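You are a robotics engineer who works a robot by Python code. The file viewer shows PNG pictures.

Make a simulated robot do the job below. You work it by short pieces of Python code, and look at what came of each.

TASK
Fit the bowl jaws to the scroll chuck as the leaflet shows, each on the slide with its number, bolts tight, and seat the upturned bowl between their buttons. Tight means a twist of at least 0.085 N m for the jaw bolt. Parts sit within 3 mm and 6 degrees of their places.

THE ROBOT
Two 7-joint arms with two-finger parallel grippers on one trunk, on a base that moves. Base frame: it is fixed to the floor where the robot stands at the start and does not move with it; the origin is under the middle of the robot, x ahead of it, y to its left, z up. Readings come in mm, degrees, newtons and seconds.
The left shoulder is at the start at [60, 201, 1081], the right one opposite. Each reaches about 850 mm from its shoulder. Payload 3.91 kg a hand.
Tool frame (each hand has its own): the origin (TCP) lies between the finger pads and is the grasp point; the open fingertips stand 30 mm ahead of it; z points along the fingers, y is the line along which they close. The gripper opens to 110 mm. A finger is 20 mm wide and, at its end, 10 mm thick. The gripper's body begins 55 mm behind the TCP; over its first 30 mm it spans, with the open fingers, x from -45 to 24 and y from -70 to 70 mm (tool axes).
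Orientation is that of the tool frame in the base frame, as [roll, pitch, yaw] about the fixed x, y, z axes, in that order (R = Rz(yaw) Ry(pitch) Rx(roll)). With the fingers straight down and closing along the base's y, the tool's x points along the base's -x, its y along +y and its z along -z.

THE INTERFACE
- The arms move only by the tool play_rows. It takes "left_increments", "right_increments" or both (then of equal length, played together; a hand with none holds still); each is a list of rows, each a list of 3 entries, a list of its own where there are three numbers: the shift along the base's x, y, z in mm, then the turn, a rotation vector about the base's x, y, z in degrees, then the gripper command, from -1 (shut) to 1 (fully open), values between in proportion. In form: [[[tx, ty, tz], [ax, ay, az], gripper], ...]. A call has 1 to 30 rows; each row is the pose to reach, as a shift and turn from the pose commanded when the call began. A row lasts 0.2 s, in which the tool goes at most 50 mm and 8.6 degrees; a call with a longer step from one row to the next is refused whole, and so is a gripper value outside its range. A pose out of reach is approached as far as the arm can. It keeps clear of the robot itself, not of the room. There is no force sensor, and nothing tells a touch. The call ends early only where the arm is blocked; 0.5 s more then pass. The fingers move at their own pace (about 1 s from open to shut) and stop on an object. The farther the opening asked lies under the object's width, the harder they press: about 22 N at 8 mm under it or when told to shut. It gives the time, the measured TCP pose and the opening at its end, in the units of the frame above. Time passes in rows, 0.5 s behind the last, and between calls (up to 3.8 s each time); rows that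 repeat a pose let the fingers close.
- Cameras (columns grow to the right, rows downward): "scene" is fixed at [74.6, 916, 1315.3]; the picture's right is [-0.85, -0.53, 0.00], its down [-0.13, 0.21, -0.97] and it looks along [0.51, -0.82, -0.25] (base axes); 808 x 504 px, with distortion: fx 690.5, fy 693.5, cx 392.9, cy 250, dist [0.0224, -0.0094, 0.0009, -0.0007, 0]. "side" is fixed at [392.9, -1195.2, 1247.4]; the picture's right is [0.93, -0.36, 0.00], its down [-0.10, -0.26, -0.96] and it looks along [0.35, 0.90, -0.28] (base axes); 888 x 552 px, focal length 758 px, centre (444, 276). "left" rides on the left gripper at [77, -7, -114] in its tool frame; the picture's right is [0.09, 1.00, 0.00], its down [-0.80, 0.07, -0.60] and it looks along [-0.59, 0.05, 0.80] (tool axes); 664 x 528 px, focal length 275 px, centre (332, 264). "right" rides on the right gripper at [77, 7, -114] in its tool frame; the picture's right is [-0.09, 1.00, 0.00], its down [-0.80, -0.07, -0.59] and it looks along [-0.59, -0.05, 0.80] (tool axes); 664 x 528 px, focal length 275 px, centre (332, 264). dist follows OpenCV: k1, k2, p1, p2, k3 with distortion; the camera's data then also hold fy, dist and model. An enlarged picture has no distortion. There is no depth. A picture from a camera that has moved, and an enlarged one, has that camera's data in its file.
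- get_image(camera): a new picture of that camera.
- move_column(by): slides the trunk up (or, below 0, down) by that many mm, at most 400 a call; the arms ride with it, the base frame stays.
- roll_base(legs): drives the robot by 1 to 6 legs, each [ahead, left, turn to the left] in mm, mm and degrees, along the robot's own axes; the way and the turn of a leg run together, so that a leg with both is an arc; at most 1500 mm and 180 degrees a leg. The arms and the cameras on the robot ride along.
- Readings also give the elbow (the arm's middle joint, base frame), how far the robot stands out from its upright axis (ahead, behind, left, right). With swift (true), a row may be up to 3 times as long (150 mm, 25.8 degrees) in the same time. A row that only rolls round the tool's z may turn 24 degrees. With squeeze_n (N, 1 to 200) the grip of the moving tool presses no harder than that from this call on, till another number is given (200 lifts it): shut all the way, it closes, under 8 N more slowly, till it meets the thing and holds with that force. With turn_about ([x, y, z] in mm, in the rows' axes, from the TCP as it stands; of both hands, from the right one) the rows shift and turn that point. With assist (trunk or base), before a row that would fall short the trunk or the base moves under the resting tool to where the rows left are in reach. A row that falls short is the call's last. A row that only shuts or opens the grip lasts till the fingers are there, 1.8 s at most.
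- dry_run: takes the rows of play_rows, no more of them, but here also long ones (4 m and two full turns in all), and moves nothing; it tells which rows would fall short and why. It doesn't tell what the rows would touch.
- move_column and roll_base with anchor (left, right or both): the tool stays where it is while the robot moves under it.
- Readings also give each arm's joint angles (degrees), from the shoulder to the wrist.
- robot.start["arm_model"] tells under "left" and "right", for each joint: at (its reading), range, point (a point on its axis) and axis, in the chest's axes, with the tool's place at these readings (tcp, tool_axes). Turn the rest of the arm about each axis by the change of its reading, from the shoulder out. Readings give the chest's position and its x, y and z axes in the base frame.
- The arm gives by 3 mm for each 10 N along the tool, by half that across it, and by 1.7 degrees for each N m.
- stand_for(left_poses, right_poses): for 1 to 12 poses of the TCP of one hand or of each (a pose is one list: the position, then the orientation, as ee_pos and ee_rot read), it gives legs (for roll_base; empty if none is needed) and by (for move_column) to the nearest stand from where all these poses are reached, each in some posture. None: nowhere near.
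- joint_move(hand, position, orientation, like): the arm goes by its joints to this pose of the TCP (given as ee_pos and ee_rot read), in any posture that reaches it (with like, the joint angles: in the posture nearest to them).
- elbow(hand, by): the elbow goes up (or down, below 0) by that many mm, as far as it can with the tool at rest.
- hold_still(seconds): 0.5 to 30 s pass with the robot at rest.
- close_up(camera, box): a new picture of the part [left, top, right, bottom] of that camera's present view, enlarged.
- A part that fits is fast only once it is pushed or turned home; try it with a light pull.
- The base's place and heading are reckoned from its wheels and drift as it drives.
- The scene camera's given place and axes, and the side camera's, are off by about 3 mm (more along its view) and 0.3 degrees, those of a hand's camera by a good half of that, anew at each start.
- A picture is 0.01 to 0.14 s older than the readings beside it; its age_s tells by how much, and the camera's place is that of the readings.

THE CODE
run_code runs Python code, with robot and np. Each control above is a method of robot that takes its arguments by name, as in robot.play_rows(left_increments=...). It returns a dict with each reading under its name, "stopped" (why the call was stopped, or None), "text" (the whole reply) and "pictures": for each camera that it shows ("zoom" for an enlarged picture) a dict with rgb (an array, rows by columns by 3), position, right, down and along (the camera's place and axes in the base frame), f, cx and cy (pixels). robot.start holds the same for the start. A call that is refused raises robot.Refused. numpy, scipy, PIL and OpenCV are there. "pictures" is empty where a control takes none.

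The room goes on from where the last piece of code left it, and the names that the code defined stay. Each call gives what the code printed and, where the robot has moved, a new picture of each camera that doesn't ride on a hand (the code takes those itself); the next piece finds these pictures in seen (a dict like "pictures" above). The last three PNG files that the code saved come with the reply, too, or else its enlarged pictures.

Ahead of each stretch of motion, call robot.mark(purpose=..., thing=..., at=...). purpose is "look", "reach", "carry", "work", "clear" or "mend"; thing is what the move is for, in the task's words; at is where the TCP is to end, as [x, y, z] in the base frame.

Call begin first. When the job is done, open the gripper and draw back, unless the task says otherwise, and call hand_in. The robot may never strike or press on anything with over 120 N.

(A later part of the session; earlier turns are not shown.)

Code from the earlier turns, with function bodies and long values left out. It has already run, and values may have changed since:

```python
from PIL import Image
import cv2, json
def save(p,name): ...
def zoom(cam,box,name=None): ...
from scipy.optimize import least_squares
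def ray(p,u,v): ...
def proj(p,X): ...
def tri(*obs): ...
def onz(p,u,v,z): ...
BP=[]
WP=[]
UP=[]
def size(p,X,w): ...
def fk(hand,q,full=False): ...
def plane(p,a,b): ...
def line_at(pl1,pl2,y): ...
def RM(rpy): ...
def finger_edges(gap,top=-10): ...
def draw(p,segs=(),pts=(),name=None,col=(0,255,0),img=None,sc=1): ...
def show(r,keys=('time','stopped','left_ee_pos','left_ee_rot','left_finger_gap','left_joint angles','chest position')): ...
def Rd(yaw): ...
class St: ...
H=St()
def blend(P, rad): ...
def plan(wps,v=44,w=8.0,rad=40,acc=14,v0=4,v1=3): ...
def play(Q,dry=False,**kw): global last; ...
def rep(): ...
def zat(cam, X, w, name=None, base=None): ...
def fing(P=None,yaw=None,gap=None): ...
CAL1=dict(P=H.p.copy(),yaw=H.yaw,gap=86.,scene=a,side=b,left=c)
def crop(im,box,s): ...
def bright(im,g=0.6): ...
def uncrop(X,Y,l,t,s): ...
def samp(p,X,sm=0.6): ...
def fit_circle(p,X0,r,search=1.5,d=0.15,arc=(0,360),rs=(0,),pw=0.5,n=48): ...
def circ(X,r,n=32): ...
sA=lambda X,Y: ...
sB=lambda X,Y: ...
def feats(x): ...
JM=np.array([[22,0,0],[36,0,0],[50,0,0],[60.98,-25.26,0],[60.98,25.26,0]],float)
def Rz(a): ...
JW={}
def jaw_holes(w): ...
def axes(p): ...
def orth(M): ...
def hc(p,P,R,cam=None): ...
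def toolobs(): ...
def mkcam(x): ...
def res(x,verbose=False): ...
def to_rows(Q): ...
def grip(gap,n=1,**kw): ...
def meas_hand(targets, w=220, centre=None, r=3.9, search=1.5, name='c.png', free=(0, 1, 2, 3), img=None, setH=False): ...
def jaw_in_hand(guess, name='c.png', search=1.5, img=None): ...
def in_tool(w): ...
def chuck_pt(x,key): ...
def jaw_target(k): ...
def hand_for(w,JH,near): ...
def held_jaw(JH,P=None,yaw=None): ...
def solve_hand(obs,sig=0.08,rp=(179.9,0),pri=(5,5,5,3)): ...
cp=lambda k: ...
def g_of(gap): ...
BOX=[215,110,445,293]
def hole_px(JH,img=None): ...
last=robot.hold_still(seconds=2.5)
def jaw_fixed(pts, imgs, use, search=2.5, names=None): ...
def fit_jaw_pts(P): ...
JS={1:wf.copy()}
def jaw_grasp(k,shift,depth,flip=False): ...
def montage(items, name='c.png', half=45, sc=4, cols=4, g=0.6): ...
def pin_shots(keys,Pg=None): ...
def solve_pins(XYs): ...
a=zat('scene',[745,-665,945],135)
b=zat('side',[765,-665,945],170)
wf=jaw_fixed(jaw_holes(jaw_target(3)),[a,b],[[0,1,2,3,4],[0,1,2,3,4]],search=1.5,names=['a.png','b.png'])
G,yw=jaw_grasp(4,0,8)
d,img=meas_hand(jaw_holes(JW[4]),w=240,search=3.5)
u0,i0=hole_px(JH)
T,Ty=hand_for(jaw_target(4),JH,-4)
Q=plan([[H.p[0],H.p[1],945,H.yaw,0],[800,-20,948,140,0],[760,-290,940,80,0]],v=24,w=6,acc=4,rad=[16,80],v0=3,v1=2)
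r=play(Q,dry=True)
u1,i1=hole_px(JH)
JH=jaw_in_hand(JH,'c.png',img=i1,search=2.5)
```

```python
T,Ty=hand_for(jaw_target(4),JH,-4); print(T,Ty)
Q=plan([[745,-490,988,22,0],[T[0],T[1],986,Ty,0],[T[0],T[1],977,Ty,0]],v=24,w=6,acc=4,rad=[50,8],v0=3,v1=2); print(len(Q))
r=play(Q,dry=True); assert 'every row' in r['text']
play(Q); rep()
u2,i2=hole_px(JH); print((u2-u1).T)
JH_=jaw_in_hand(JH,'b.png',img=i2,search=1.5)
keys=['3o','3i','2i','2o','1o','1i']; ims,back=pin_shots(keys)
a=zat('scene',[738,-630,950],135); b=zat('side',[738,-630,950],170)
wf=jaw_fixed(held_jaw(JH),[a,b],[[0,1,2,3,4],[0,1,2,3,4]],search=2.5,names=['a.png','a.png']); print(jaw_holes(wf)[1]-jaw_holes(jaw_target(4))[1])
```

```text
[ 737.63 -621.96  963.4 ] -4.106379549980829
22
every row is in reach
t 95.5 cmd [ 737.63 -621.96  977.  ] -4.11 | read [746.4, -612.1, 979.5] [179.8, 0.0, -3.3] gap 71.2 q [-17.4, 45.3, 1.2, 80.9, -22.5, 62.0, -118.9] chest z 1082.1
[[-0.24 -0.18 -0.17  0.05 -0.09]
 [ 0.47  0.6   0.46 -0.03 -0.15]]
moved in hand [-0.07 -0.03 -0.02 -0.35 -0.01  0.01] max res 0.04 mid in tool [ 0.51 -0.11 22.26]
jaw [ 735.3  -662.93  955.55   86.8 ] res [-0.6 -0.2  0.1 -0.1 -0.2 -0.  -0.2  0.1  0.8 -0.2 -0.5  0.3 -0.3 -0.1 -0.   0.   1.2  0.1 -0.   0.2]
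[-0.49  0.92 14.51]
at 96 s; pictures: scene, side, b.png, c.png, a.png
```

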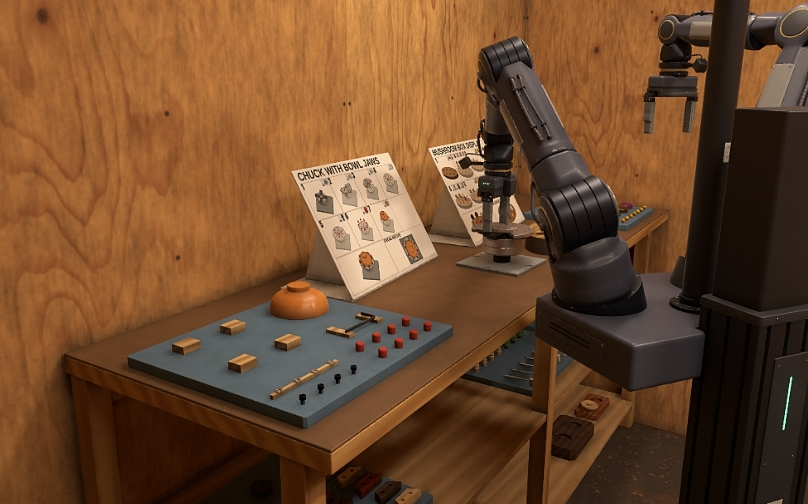

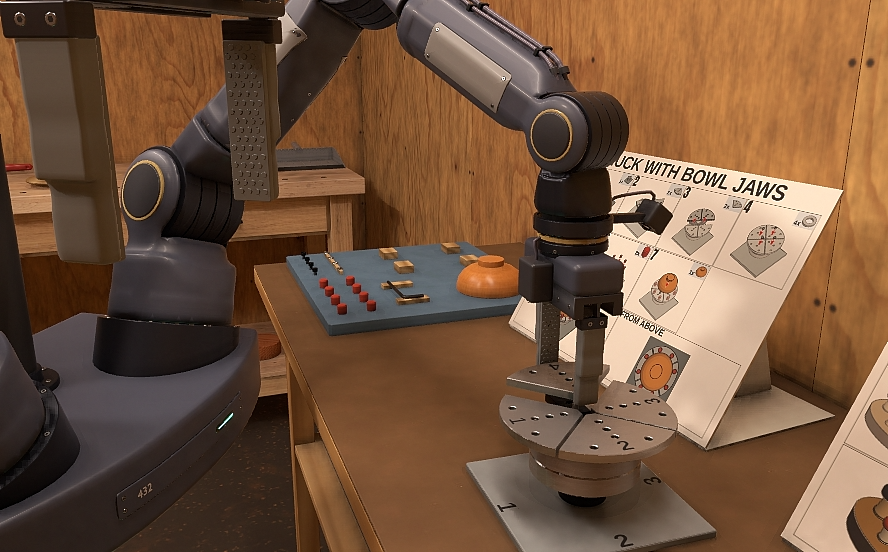

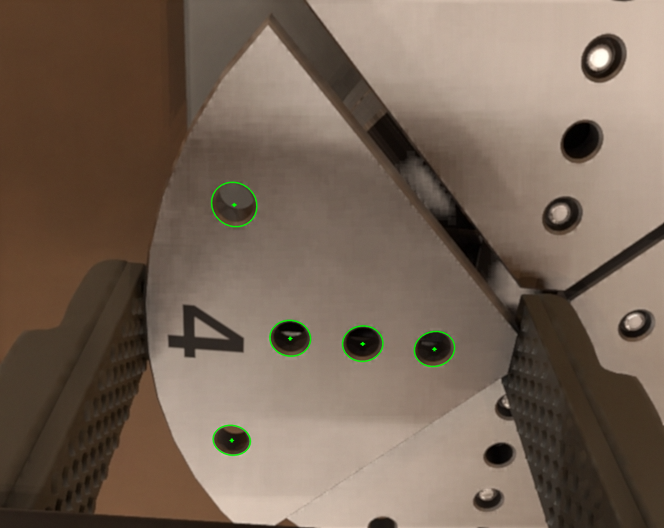

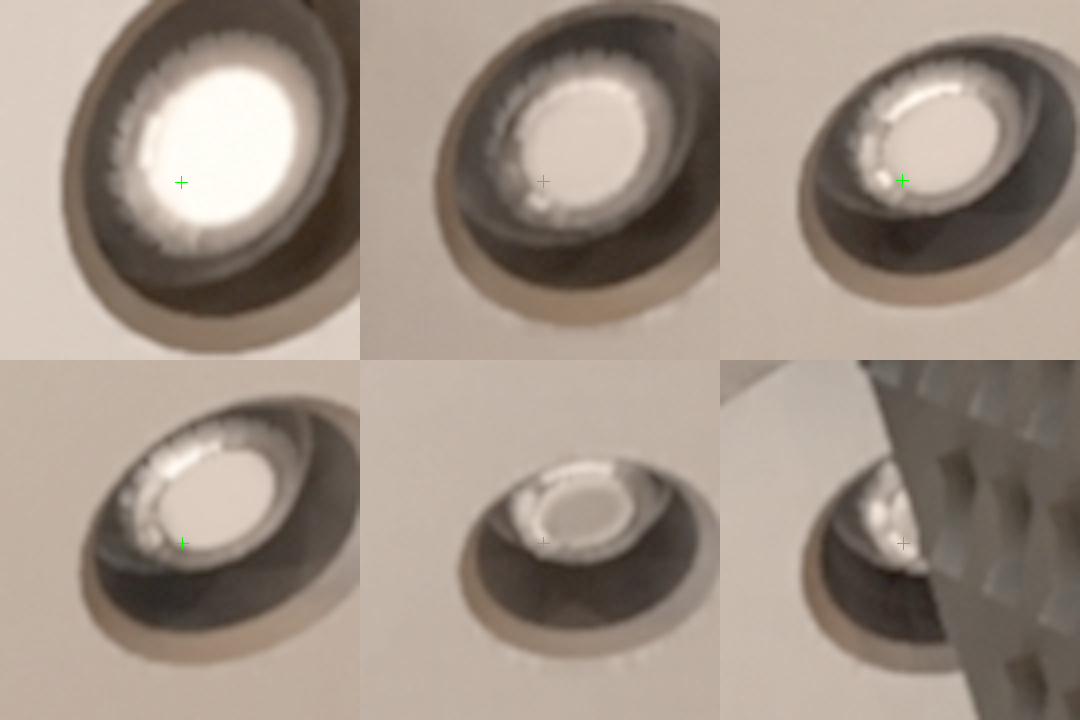

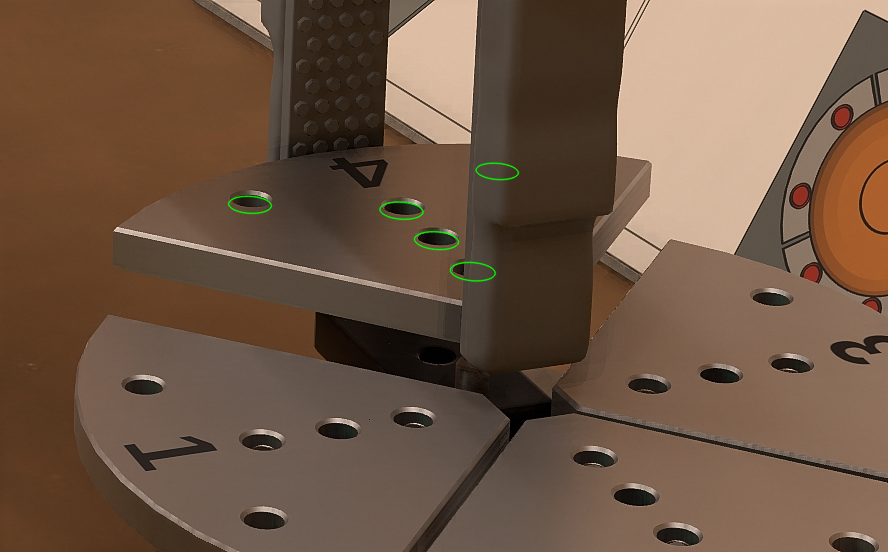

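```python
x=solve_pins([(227,146),(586,149),(942,147),(217,499),(581,511)])
Ph=H.p+x[:3]; Rh=RM([179.8+x[4],x[5],H.yaw+x[3]])
hj=(JM@JH[1].T+JH[0])@Rh.T+Ph; dj=hj-jaw_holes(jaw_target(4)); print(dj)
H.p=Ph; H.yaw+=x[3]
T,Ty=hand_for(jaw_target(4),JH,-4); T=H.p-dj[1]; T[2]=971.4; print(H.p,T,Ty)
Q=plan([[T[0],T[1],T[2]+3,Ty,0],[T[0],T[1],T[2],Ty,0]],v=3,acc=3,rad=1,v0=2,v1=1.5); play(Q); rep()
ims,back=pin_shots(keys)
a=zat('scene',[738,-630,950],135); b=zat('side',[738,-630,950],148)
wf=jaw_fixed(held_jaw(JH),[a,b],[[0,1,2,3],[1,2,4]],search=1.2,names=['a.png','b.png']); print(jaw_holes(wf)[1]-jaw_holes(jaw_target(4))[1])
```

```text
off [-0.4   1.24  0.73 -0.12 -0.15  0.05] res mm [-0.03  0.03  0.   -0.06 -0.01 -0.07  0.03  0.11  0.03 -0.  ]
[[-0.47  1.1  14.29]
 [-0.44  1.1  14.37]
 [-0.41  1.1  14.46]
 [-0.39  1.05 14.46]
 [-0.39  1.15 14.58]]
[ 737.23 -620.73  977.73] [ 737.67 -621.83  971.4 ] -4.106379549980829
t 96.4 cmd [ 737.67 -621.83  971.4 ] -4.11 | read [746.1, -613.9, 970.3] [179.7, 0.0, -3.3] gap 71.2 q [-17.2, 46.1, 1.1, 80.8, -22.6, 61.1, -118.8] chest z 1082.1
jaw [ 734.63 -664.56  948.93   85.02] res [ 0.  -0.3 -0.1 -0.3 -0.4 -0.3 -0.2 -0.2 -0.4  0.5 -0.2  0.5 -0.1  0.4]
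[-0.04 -0.79  7.89]
at 96 s; pictures: scene, side, c.png, a.png, b.png
```

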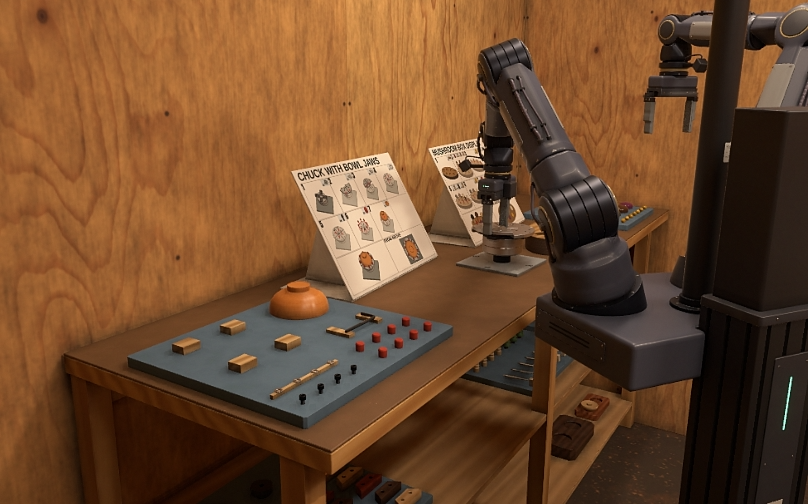

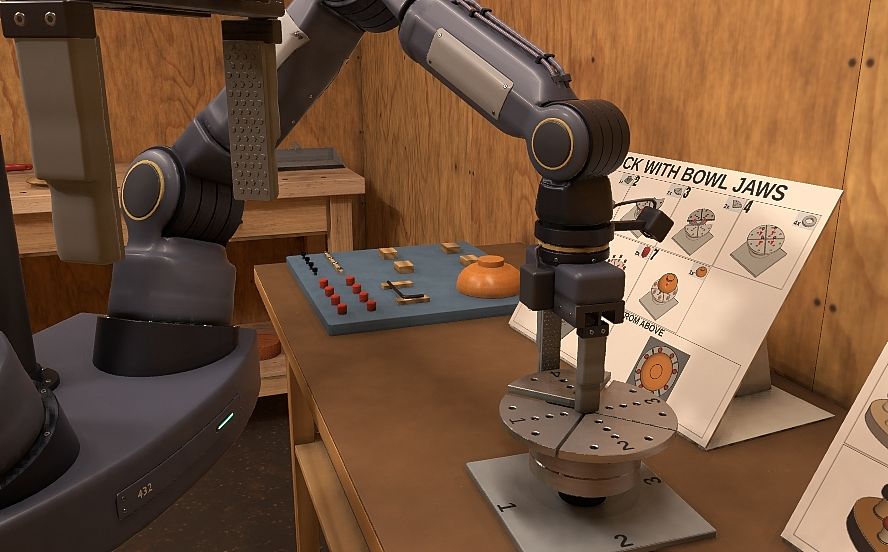

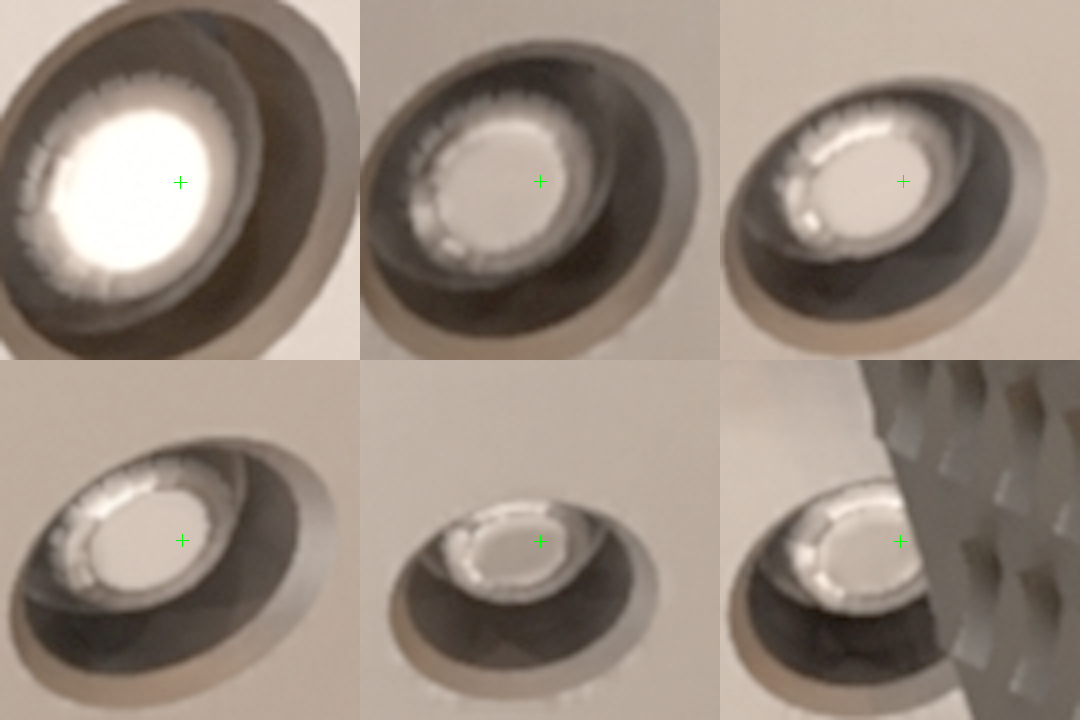

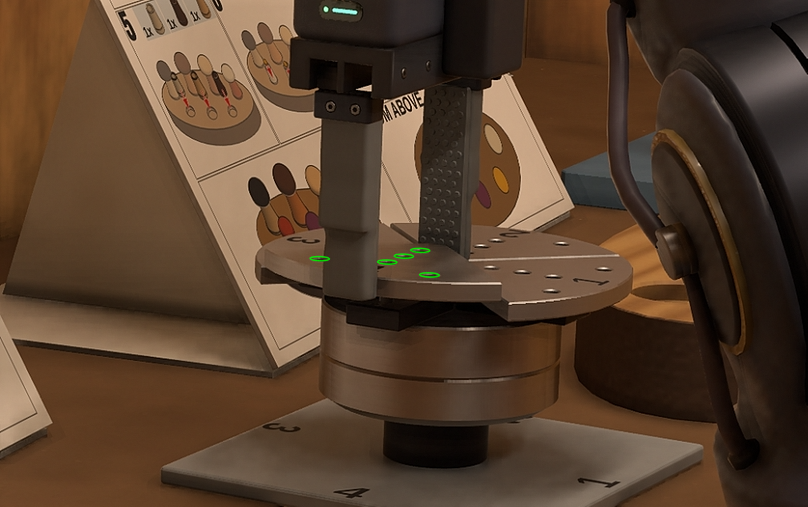

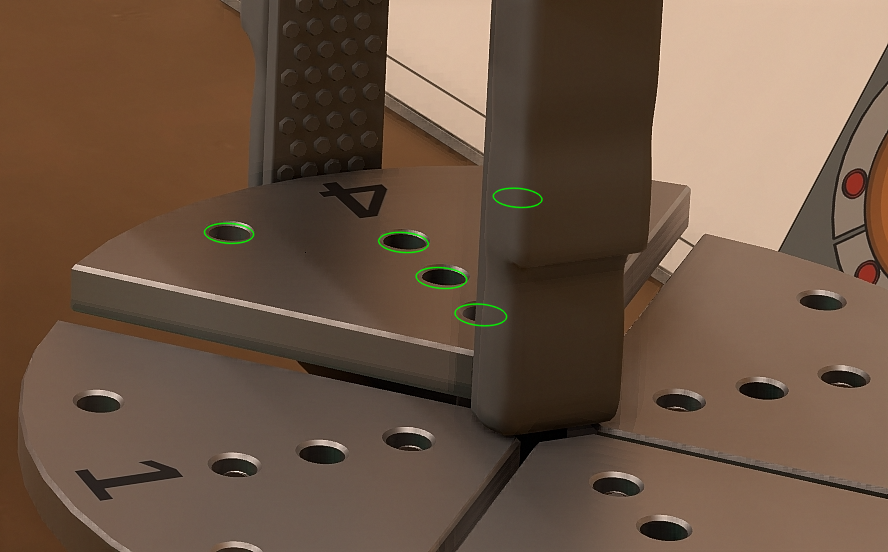

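```python
x=solve_pins([(135,190),(503,188),(872,187),(150,540),(517,552)])
Ph=H.p+x[:3]; Rh=RM([179.8+x[4],x[5],H.yaw+x[3]])
hj=(JM@JH[1].T+JH[0])@Rh.T+Ph; dj=hj-jaw_holes(jaw_target(4)); print(dj)
H.p=Ph; H.yaw+=x[3]
T=H.p-dj[1]*[1,1,0]+[0,0,0.1]
play([[*T,H.yaw,0]]); rep()
ims,back=pin_shots(keys)
```

```text
off [ 0.2  -0.74 -0.29 -0.14 -0.13 -0.07] res mm [-0.01 -0.   -0.02  0.01 -0.02 -0.02  0.04  0.06  0.   -0.05]
[[ 0.21 -0.73  7.66]
 [ 0.25 -0.74  7.75]
 [ 0.28 -0.74  7.84]
 [ 0.31 -0.8   7.9 ]
 [ 0.31 -0.68  7.92]]
t 96.8 cmd [ 737.63 -621.83  971.21] -4.25 | read [746.0, -613.8, 970.2] [179.6, -0.1, -3.2] gap 71.2 q [-17.2, 46.0, 1.2, 80.9, -22.6, 61.0, -118.7] chest z 1082.1
at 97 s; pictures: scene, side, c.png
```

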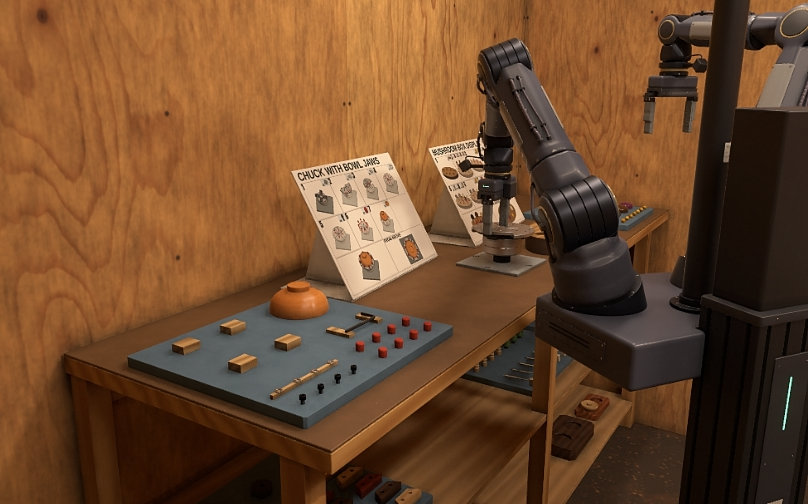

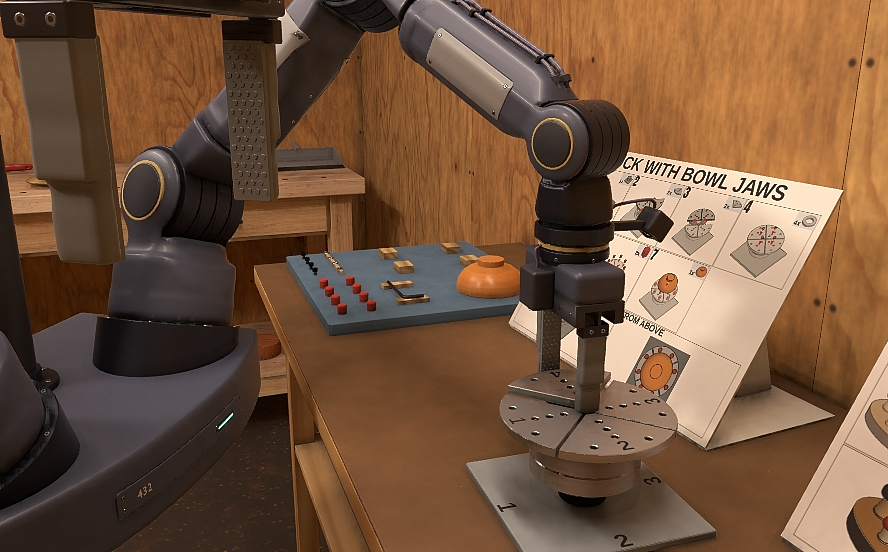

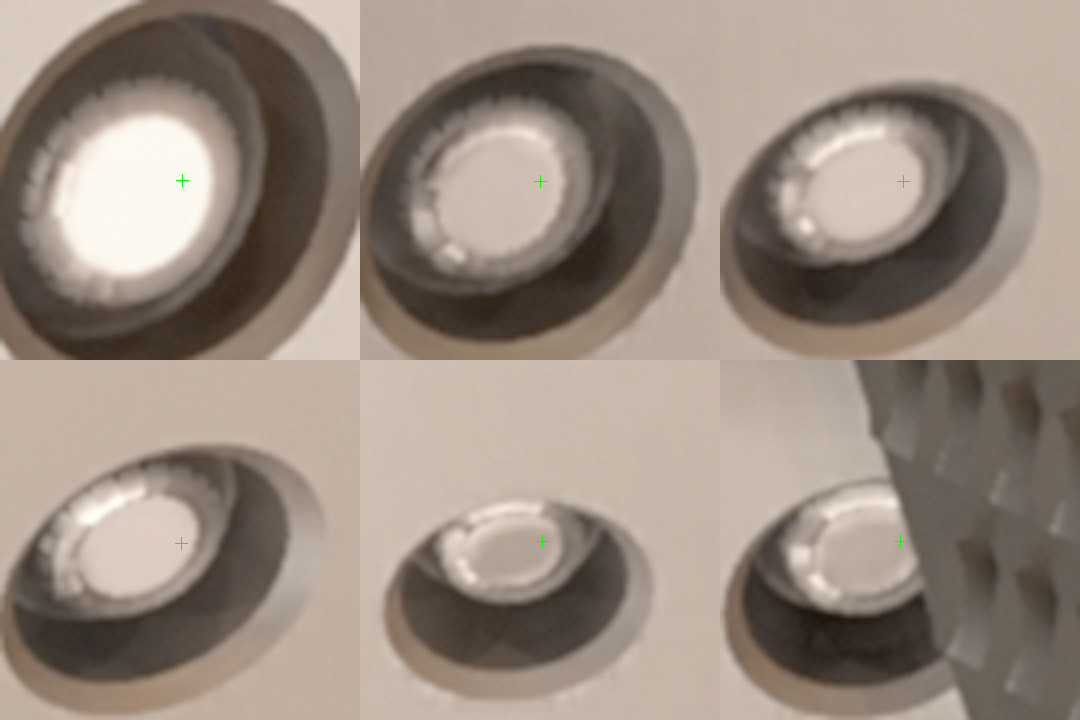

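```python
x=solve_pins([(138,195),(501,193),(866,192),(139,547),(513,553)])
H.p=H.p+x[:3]; H.yaw+=x[3]
play([[T[0],T[1]+0.1,T[2]+0.2,H.yaw,0]]); rep()
ims,back=pin_shots(keys)
```

```text
off [ 0.28 -0.73 -0.11 -0.   -0.17 -0.09] res mm [-0.04  0.01  0.    0.01 -0.01 -0.04  0.06  0.07 -0.02 -0.06]
t 97.4 cmd [ 737.63 -621.73  971.41] -4.25 | read [744.3, -612.5, 971.9] [179.5, 0.0, -3.4] gap 71.2 q [-17.1, 45.8, 1.2, 81.4, -22.6, 60.8, -118.7] chest z 1082.1
at 97 s; pictures: scene, side, c.png
```

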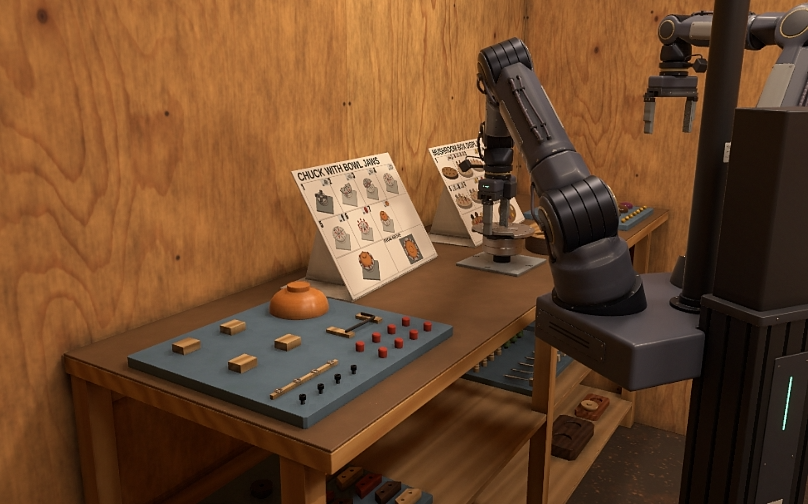

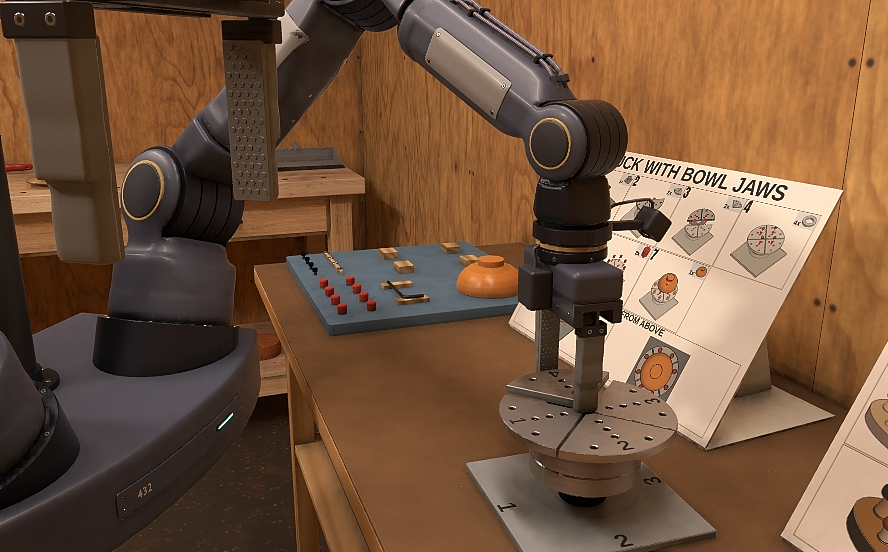

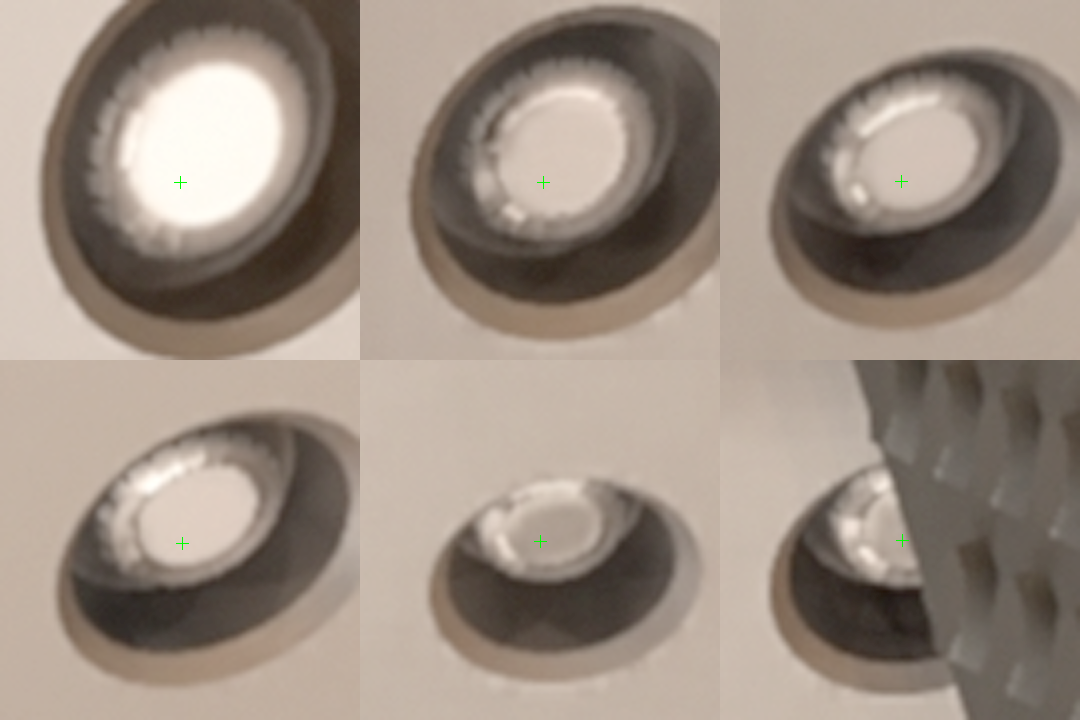

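```python
x=solve_pins([(208,143),(566,156),(917,160),(198,514),(555,529)])
Ph=H.p+x[:3]; Rh=RM([179.8+x[4],x[5],H.yaw+x[3]])
hj=(JM@JH[1].T+JH[0])@Rh.T+Ph; dj=hj-jaw_holes(jaw_target(4)); print(dj)
if np.linalg.norm(dj[1,:2])<1.0:
    robot.mark(purpose='clear',thing='bowl jaw 4',at=[float(T[0]),float(T[1]),990])
    grip(78); rep()
    a=zat('scene',[738,-630,945],135); b=zat('side',[738,-630,945],148)
    wf=jaw_fixed(jaw_holes(jaw_target(4)),[a,b],[[0,1,2,3,4],[1,2,4]],search=1.5,names=['a.png','b.png']); print(jaw_holes(wf)[1]-jaw_holes(jaw_target(4))[1])
    zoom('left',BOX,'c.png')
```

```text
off [-0.77  0.47 -0.27  0.06 -0.24 -0.08] res mm [-0.04  0.06 -0.05 -0.05  0.08 -0.06  0.07  0.1  -0.04 -0.06]
[[-0.78  0.52  7.73]
 [-0.76  0.52  7.79]
 [-0.74  0.52  7.85]
 [-0.73  0.48  7.89]
 [-0.72  0.55  7.9 ]]
t 98.4 cmd [ 737.63 -621.73  971.41] -4.25 | read [746.2, -613.9, 971.0] [179.4, 0.0, -3.5] gap 78.5 q [-17.0, 45.8, 1.2, 81.3, -22.5, 60.8, -119.0] chest z 1082.1
jaw [ 734.51 -664.06  940.8    85.21] res [-0.1 -0.2  0.2 -0.2 -0.2 -0.2 -0.6 -0.2 -0.1 -0.2 -0.3  0.5 -0.2  0.5 -0.2  0.5]
[-0.28 -0.28 -0.25]
at 98 s; pictures: scene, side, a.png, b.png, c.png
```

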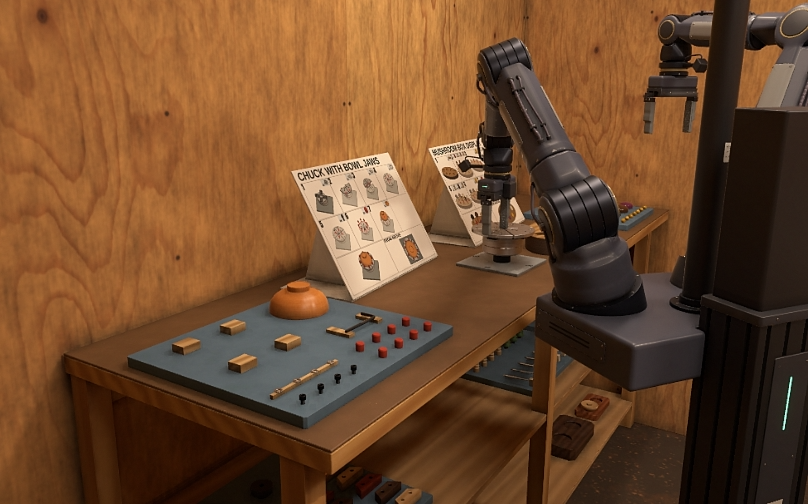

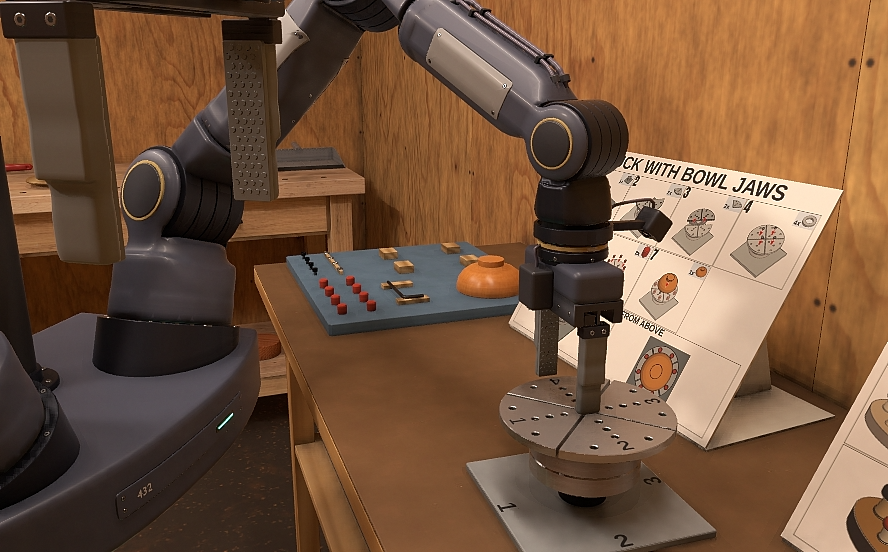

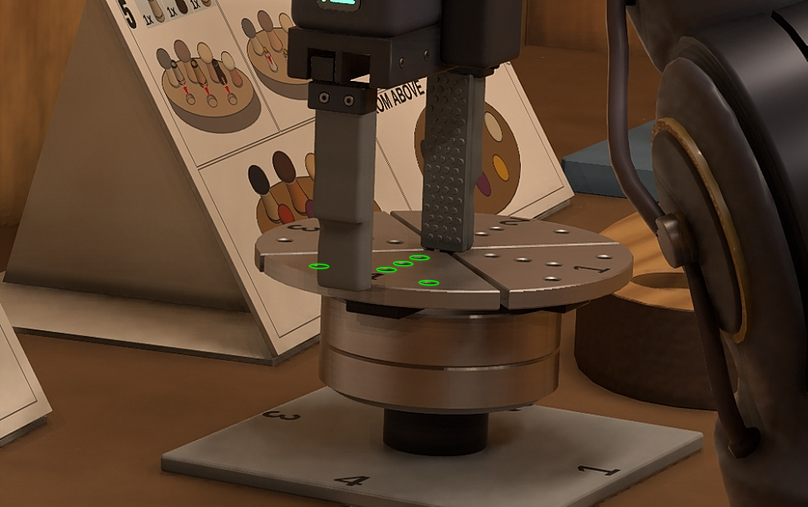

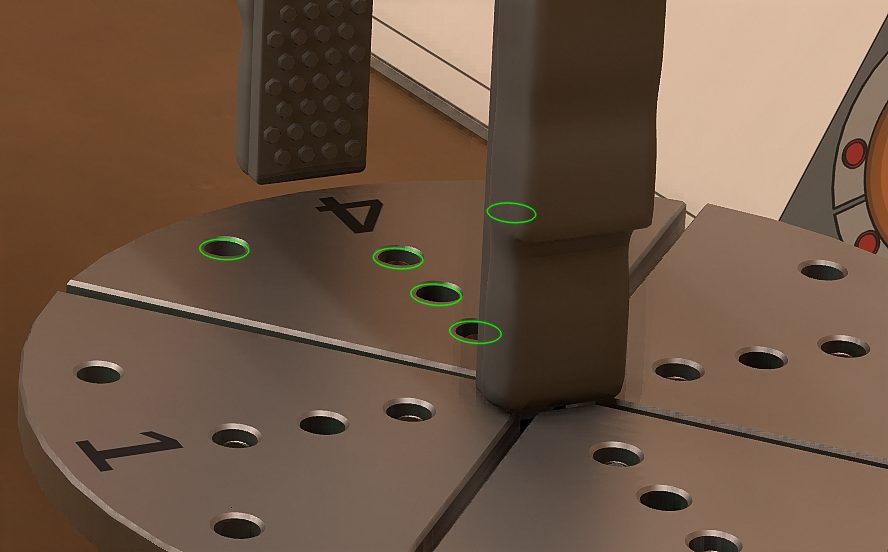

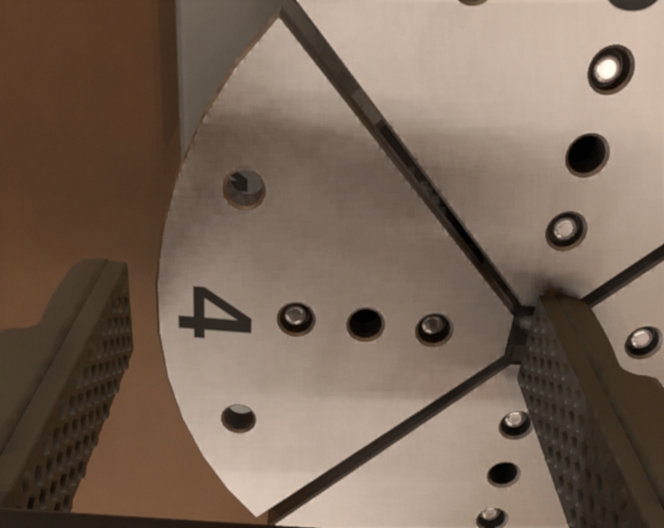

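```python
JS[4]=wf.copy()
from matplotlib.path import Path as MP
```

```text
Traceback (most recent call last):
  File "code55", line 3, in <module>
    from matplotlib.path import Path as MP
ModuleNotFoundError: No module named 'matplotlib'
at 98 s; pictures: none, as the robot has not moved
```

```python
def occl(gap,extra=()):
    # polygons in the full hand picture hidden by the fingers, the body and a held part (tool-frame points)
    q=hc(CAL1['full'],np.zeros(3),np.eye(3)); polys=[]
    for s in(1,-1):
        P=[(x,s*(gap/2+y),z) for x in(-10.5,10.5) for y,z in((0,30.3),(10.5,30.3),(15,-2),(0,-52),(16,-52))]
        polys.append(cv2.convexHull(proj(q,P).astype(np.float32)))
    polys.append(np.array([[130,281],[525,305],[570,362],[664,528],[0,528],[84,336]],np.float32))
    for P in extra: polys.append(cv2.convexHull(proj(q,P).astype(np.float32)))
    return polys
def visible(X,r,Pg,Rg,polys,maxd=230):
    q=hc(CAL1['full'],Pg,Rg); uv=proj(q,X); rp=r*q['f']/((X-q['position'])@q['along'])*1.25+2
    if not(rp<uv[0]<664-rp and rp<uv[1]<528-rp) or np.linalg.norm(X-q['position'])>maxd: return False
    return all(cv2.pointPolygonTest(P,(float(uv[0]),float(uv[1])),True)<-rp for P in polys)
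def tilt():
    return (179.75,0.0)
def meas(feats,extra=(),search=2.5,name='c.png',w=165,verbose=True,pri=(5,5,3,1),maxd=230):
    # feats: list of (world centre, radius, label); fits the hand's pose to all that can be seen
    rp=tilt(); Rg=RM([*rp,H.yaw]); polys=occl(last['left_finger_gap'],extra); base=hc(CAL1['full'],H.p,Rg)
    F=[f for f in feats if visible(np.array(f[0]),f[1],H.p,Rg,polys,maxd)]
    uv=np.array([proj(base,f[0]) for f in F]).reshape(-1,2); h=w*528/664; left=list(range(len(F))); shots=[]
    while left:
        best=None
        for l in np.arange(0,664-w+1,8):
            for t in np.arange(0,528-h,8):
                ins=[i for i in left if l+16<uv[i,0]<l+w-16 and t+16<uv[i,1]<t+h-16]
                if ins:
                    sc_=len(ins)-1e-3*np.linalg.norm(uv[ins].mean(0)-[l+w/2,t+h/2])
                    if best is None or sc_>best[0]: best=(sc_,l,t,ins)
        if best is None: break
        _,l,t,ins=best; shots.append((zoom('left',[int(l),int(t),int(l+w),int(round(t+h))]),ins)); left=[i for i in left if i not in ins]
    x=np.zeros(6)
    for it in range(2):
        obs=[]
        for im,ins in shots:
            q=hc(im,H.p+x[:3],RM([rp[0]+x[4],rp[1]+x[5],H.yaw+x[3]]))
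            for i in ins:
                cc,rr,ss=fit_circle(q,F[i][0],F[i][1],search=search if it==0 else 0.9,rs=(0,),n=40); obs.append((im,proj(q,cc),i))
        def res(x):
            R=RM([rp[0]+x[4],rp[1]+x[5],H.yaw+x[3]])
            return np.concatenate([(proj(hc(im,H.p+x[:3],R),F[i][0])-u)/im['f']*165/0.15 for im,u,i in obs]+[x[:4]/np.array(pri),x[4:]/0.15])
        s=least_squares(res,x,loss='cauchy' if it else 'soft_l1'); x=s.x
    M=St(); M.x=x; M.P=H.p+x[:3]; M.yaw=H.yaw+x[3]; M.R=RM([rp[0]+x[4],rp[1]+x[5],M.yaw])
    M.seen={F[i][2]:onz(hc(im,M.P,M.R),*u,F[i][0][2]) for im,u,i in obs}; M.err={F[i][2]:(M.seen[F[i][2]]-F[i][0])[:2] for im,u,i in obs}
    e=np.array(list(M.err.values()))
    if verbose: print('hand off',x,'n',len(obs),'median res',np.median(np.linalg.norm(e,axis=1)).round(2),'max',np.linalg.norm(e,axis=1).max().round(2))
    if name:
        T=[draw(hc(im,M.P,M.R),[e for i in ins for e in circ(F[i][0],F[i][1])]) for im,ins in shots[:4]]
        if len(T)>2:
            while len(T)<4: T.append(np.zeros_like(T[0]))
            T=np.vstack([np.hstack(T[:2]),np.hstack(T[2:])])
        else: T=np.hstack(T)
        Image.fromarray(bright(T,.8)).save(name)
    return M
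HOLE={(k,i):jaw_holes(jaw_target(k))[i] for k in range(1,5) for i in range(5)}
def chuck_feats(skip=()): return [(v,3.9,k) for k,v in HOLE.items() if k not in skip]
M=meas(chuck_feats())
for k,v in M.err.items(): print(k,v)
```

```text
hand off [ 0.03  1.01 -0.23  0.07 -0.79 -0.05] n 15 median res 0.25 max 0.54
(3, 0) [0.19 0.38]
(3, 1) [0.2  0.24]
(4, 0) [-0.42 -0.13]
(4, 1) [-0.26 -0.12]
(4, 2) [-0.13 -0.12]
(4, 3) [-0.02 -0.34]
(4, 4) [0.13 0.09]
(2, 1) [-0.01  0.15]
(2, 2) [0.01 0.14]
(2, 3) [-0.14 -0.03]
(2, 4) [ 0.04 -0.01]
(3, 2) [0.23 0.09]
(3, 3) [-0.02 -0.12]
(3, 4) [0.47 0.06]
(1, 1) [-0.52 -0.12]
at 98 s; pictures: c.png
```

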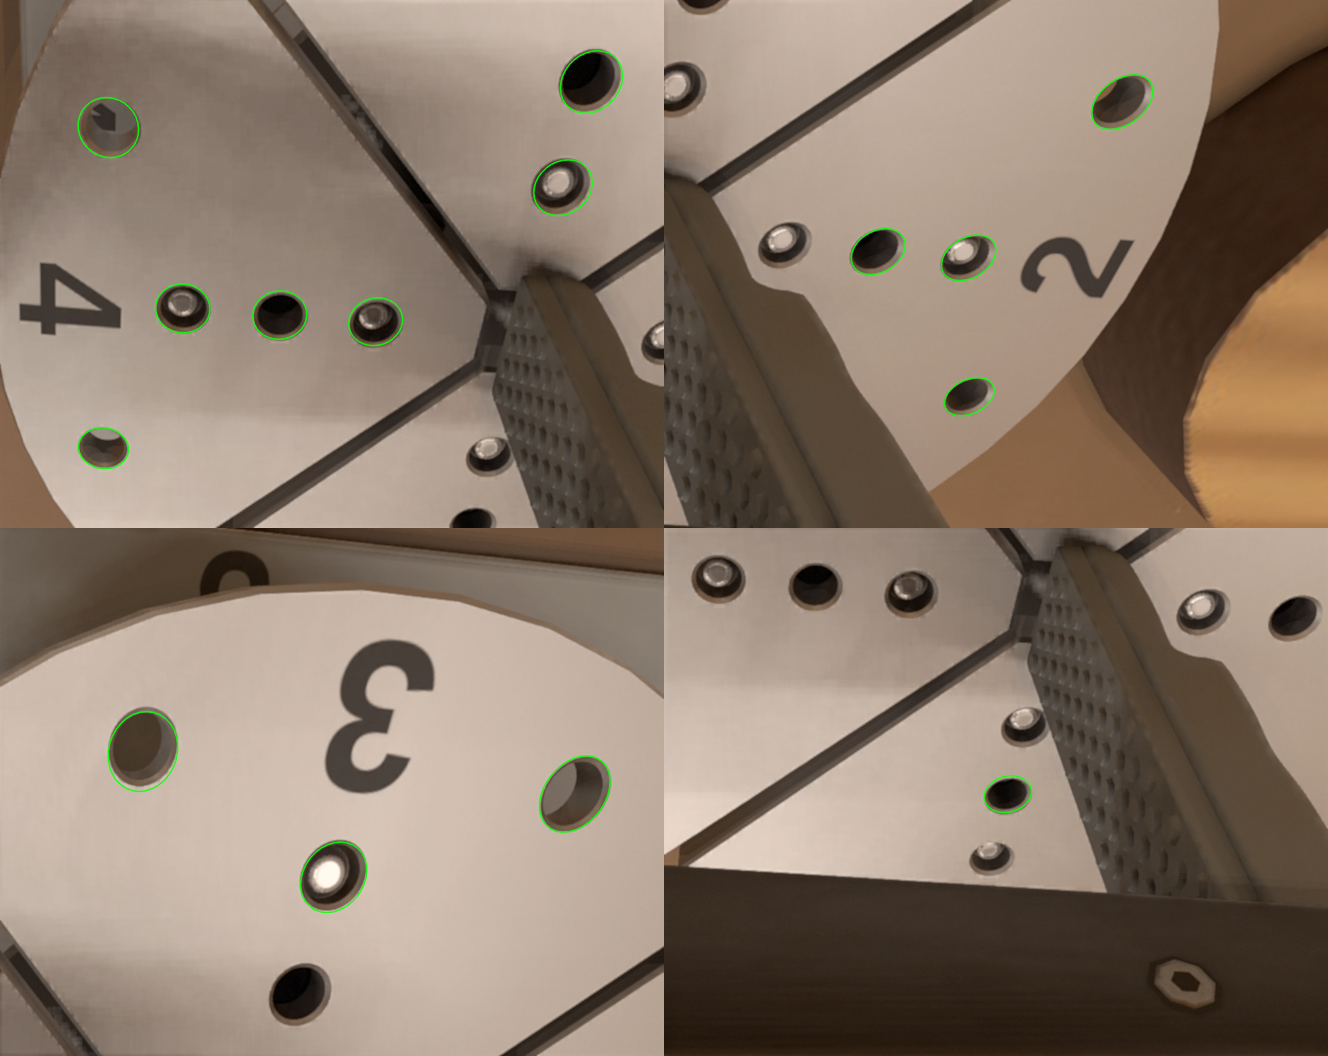

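```python
keys=['3o','3i','2i','2o','1o','1i','4i','4o']; 
Rg=RM([179.5,0,H.yaw]); base=hc(CAL1['full'],H.p,Rg)
ims=[hc(zat('left',cp(k),110,base=base),H.p,Rg) for k in keys]
back=montage([(im,cp(k)) for im,k in zip(ims,keys)],cols=4)
```

```text
at 98 s; pictures: c.png
```

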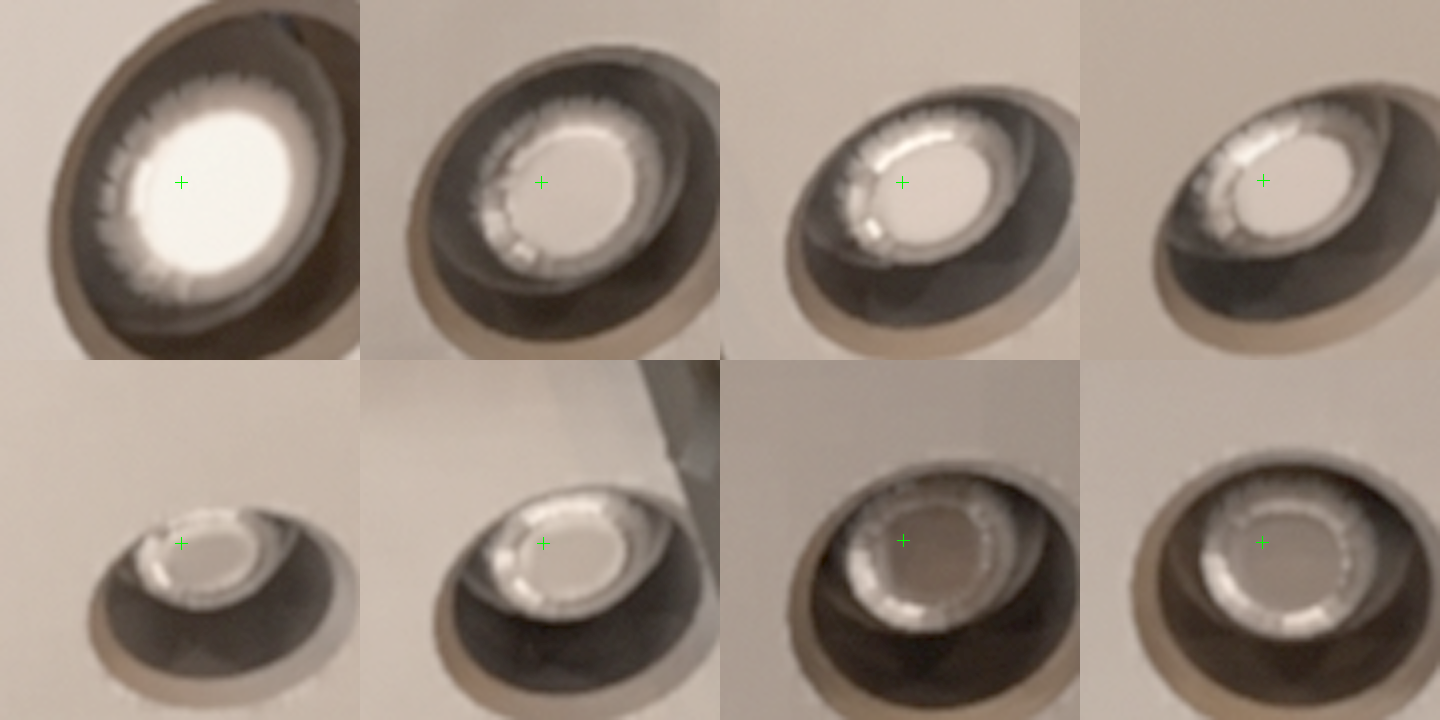

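```python
obs=[]
for XY in [(218,191),(572,193),(932,194),(1295,186),(212,557),(573,557),(935,553),(1288,562)]:
    i,uv=back(*XY); obs.append((ims[i],uv,cp(keys[i])))
x=solve_hand(obs,rp=(179.5,0)); Ph=H.p+x[:3]; Rh=RM([179.5+x[4],x[5],H.yaw+x[3]])
base=hc(CAL1['full'],Ph,Rh); polys=occl(78.5); seenH={}
for key,X in HOLE.items():
    if visible(X,2.0,Ph,Rh,polys):
        q=hc(zat('left',X,110,base=base),Ph,Rh); cc,rr,ss=fit_circle(q,X,3.9,search=1.0,rs=(-.1,0,.1)); seenH[key]=cc
JS={}
for k in range(1,5):
    ids=[i for i in range(5) if (k,i) in seenH]; w0=jaw_target(k)
    s=least_squares(lambda y:np.concatenate([(jaw_holes(w0+[y[0],y[1],0,y[2]])[i]-seenH[k,i])[:2] for i in ids]+[[y[2]*.05]]),np.zeros(3),loss='soft_l1',f_scale=.1)
    JS[k]=w0+[s.x[0],s.x[1],0,s.x[2]]; print(k,ids,'mid',jaw_holes(JS[k])[1]-jaw_holes(w0)[1],'yaw',s.x[2].round(2),'res',np.abs(s.fun).max().round(2))
HOLE={(k,i):jaw_holes(JS[k])[i] for k in range(1,5) for i in range(5)}
H.p=Ph; H.yaw+=x[3]
u=Rz(-1.35)@[0,-1,0]
WS=[np.mean(WP,0)+u*40*(i-1.5) for i in range(4)]; BS=[np.mean(BP,0)+u*40*(i-1.5) for i in range(4)]
print(np.array(WS)-WP,np.array(BS)-BP)
v=Rz(-1.35)@[1,0,0]; US=[np.mean(UP,0)+u*47.8*(i%4-1.5)+v*46*(i//4-.5) for i in range(8)]; print(np.array(US)-UP)
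```

```text
off [ 0.17  0.77 -0.57 -0.11 -0.14 -0.02] res mm [-0.06  0.03  0.04  0.01  0.05 -0.05  0.04  0.03 -0.05 -0.   -0.   -0.02 -0.05  0.05  0.03 -0.05]
1 [1, 2] mid [0.02 0.11 0.  ] yaw 0.32 res 0.05
2 [1, 2, 3, 4] mid [0.39 0.72 0.  ] yaw -0.09 res 0.12
3 [0, 1, 2, 3, 4] mid [0.35 0.3  0.  ] yaw -0.72 res 0.08
4 [0, 1, 2, 3, 4] mid [ 0.05 -0.17  0.  ] yaw -0.64 res 0.07
[[-0.03 -0.02 -0.06]
 [ 0.08 -0.04 -0.12]
 [ 0.01 -0.02  0.04]
 [-0.06  0.08  0.14]] [[ 0.01  0.12 -0.13]
 [-0.01  0.06  0.04]
 [-0.07 -0.14  0.01]
 [ 0.07 -0.04  0.08]]
[[ 0.04  0.05 -0.05]
 [-0.01 -0.05 -0.1 ]
 [ 0.03 -0.12 -0.05]
 [ 0.    0.03  0.09]
 [ 0.04  0.02 -0.02]
 [ 0.   -0.03  0.06]
 [ 0.    0.07  0.06]
 [-0.1   0.04 -0.  ]]
at 98 s; pictures: 261_zoom.png, 262_zoom.png, 263_zoom.png
```

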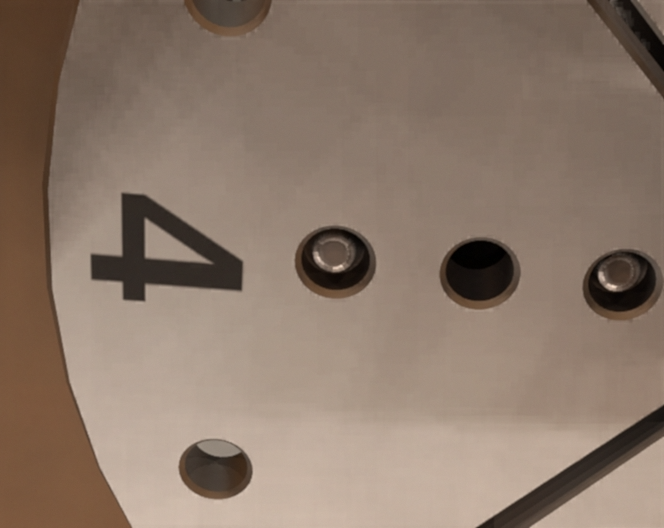

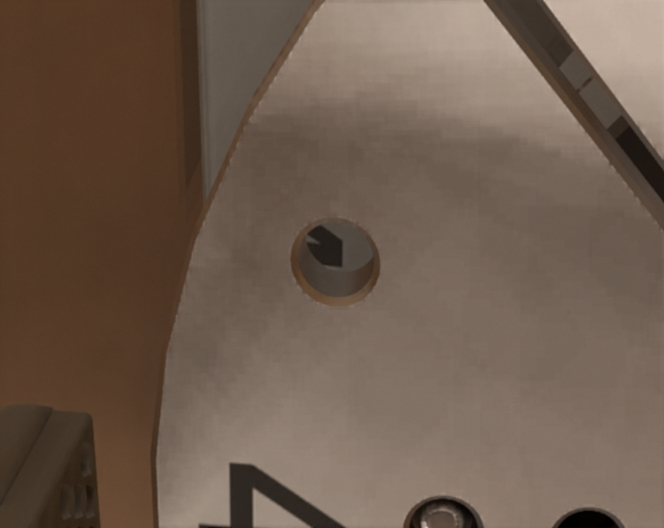

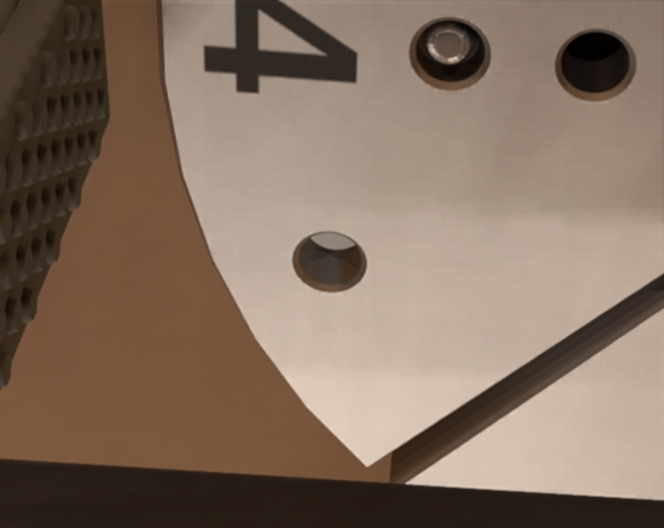

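```python
def tilt():
    r=last['left_ee_rot']; ro=r[0]%360; return (0.7*ro+0.3*179.75,0.7*r[1])
TRAY={('w',i):(WS[i],6.0) for i in range(4)}; TRAY.update({('b',i):(BS[i],4.7) for i in range(4)}); TRAY.update({('u',i):(US[i],5.6) for i in range(8)})
def tray_feats(kinds='wbu'): return [(v[0],v[1],k) for k,v in TRAY.items() if k[0] in kinds]
def go_tray(X,z,yw,gap,thing,zt,lift=1000):
    robot.mark(purpose='reach',thing=thing,at=[float(X[0]),float(X[1]),float(zt)])
    y0=H.yaw
    Q=plan([[H.p[0],H.p[1],lift,y0,H.gap],[760,-330,lift-5,(y0+yw)/2,gap],[X[0]+3,X[1]-40,z+32,yw,gap],[X[0],X[1],z+16,yw,gap],[X[0],X[1],z,yw,gap]],rad=[14,150,30,9],v0=3,acc=12,v1=2)
    r=play(Q,dry=True); print(len(Q)); assert 'every row' in r['text']
    play(Q); rep()
go_tray(WS[3],914,88.65,22,'washer',903)
full=robot.get_image(camera='left')['pictures']['left']; draw(hc(full,H.p,H.yaw),fing(),[v[0] for v in TRAY.values()],'b.png',sc=1.5)
M=meas(tray_feats('wb'),search=3); print(M.err)
```

```text
every row is in reach
23
t 103.8 cmd [694.01 108.98 914.  ] 88.65 | read [693.5, 118.1, 913.9] [180.0, -0.3, 89.6] gap 22.6 q [59.4, 24.9, -38.3, 92.6, 21.4, 48.4, -160.3] chest z 1080.4
hand off [0.69 0.6  0.64 0.1  0.03 0.03] n 6 median res 0.07 max 0.23
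{('w', 2): array([ 0.03, -0.23]), ('w', 3): array([ 0.05, -0.03]), ('b', 2): array([-0.  ,  0.04]), ('b', 3): array([0.15, 0.18]), ('w', 1): array([-0.01, -0.06]), ('b', 1): array([-0.07,  0.02])}
at 104 s; pictures: scene, side, b.png, c.png
```

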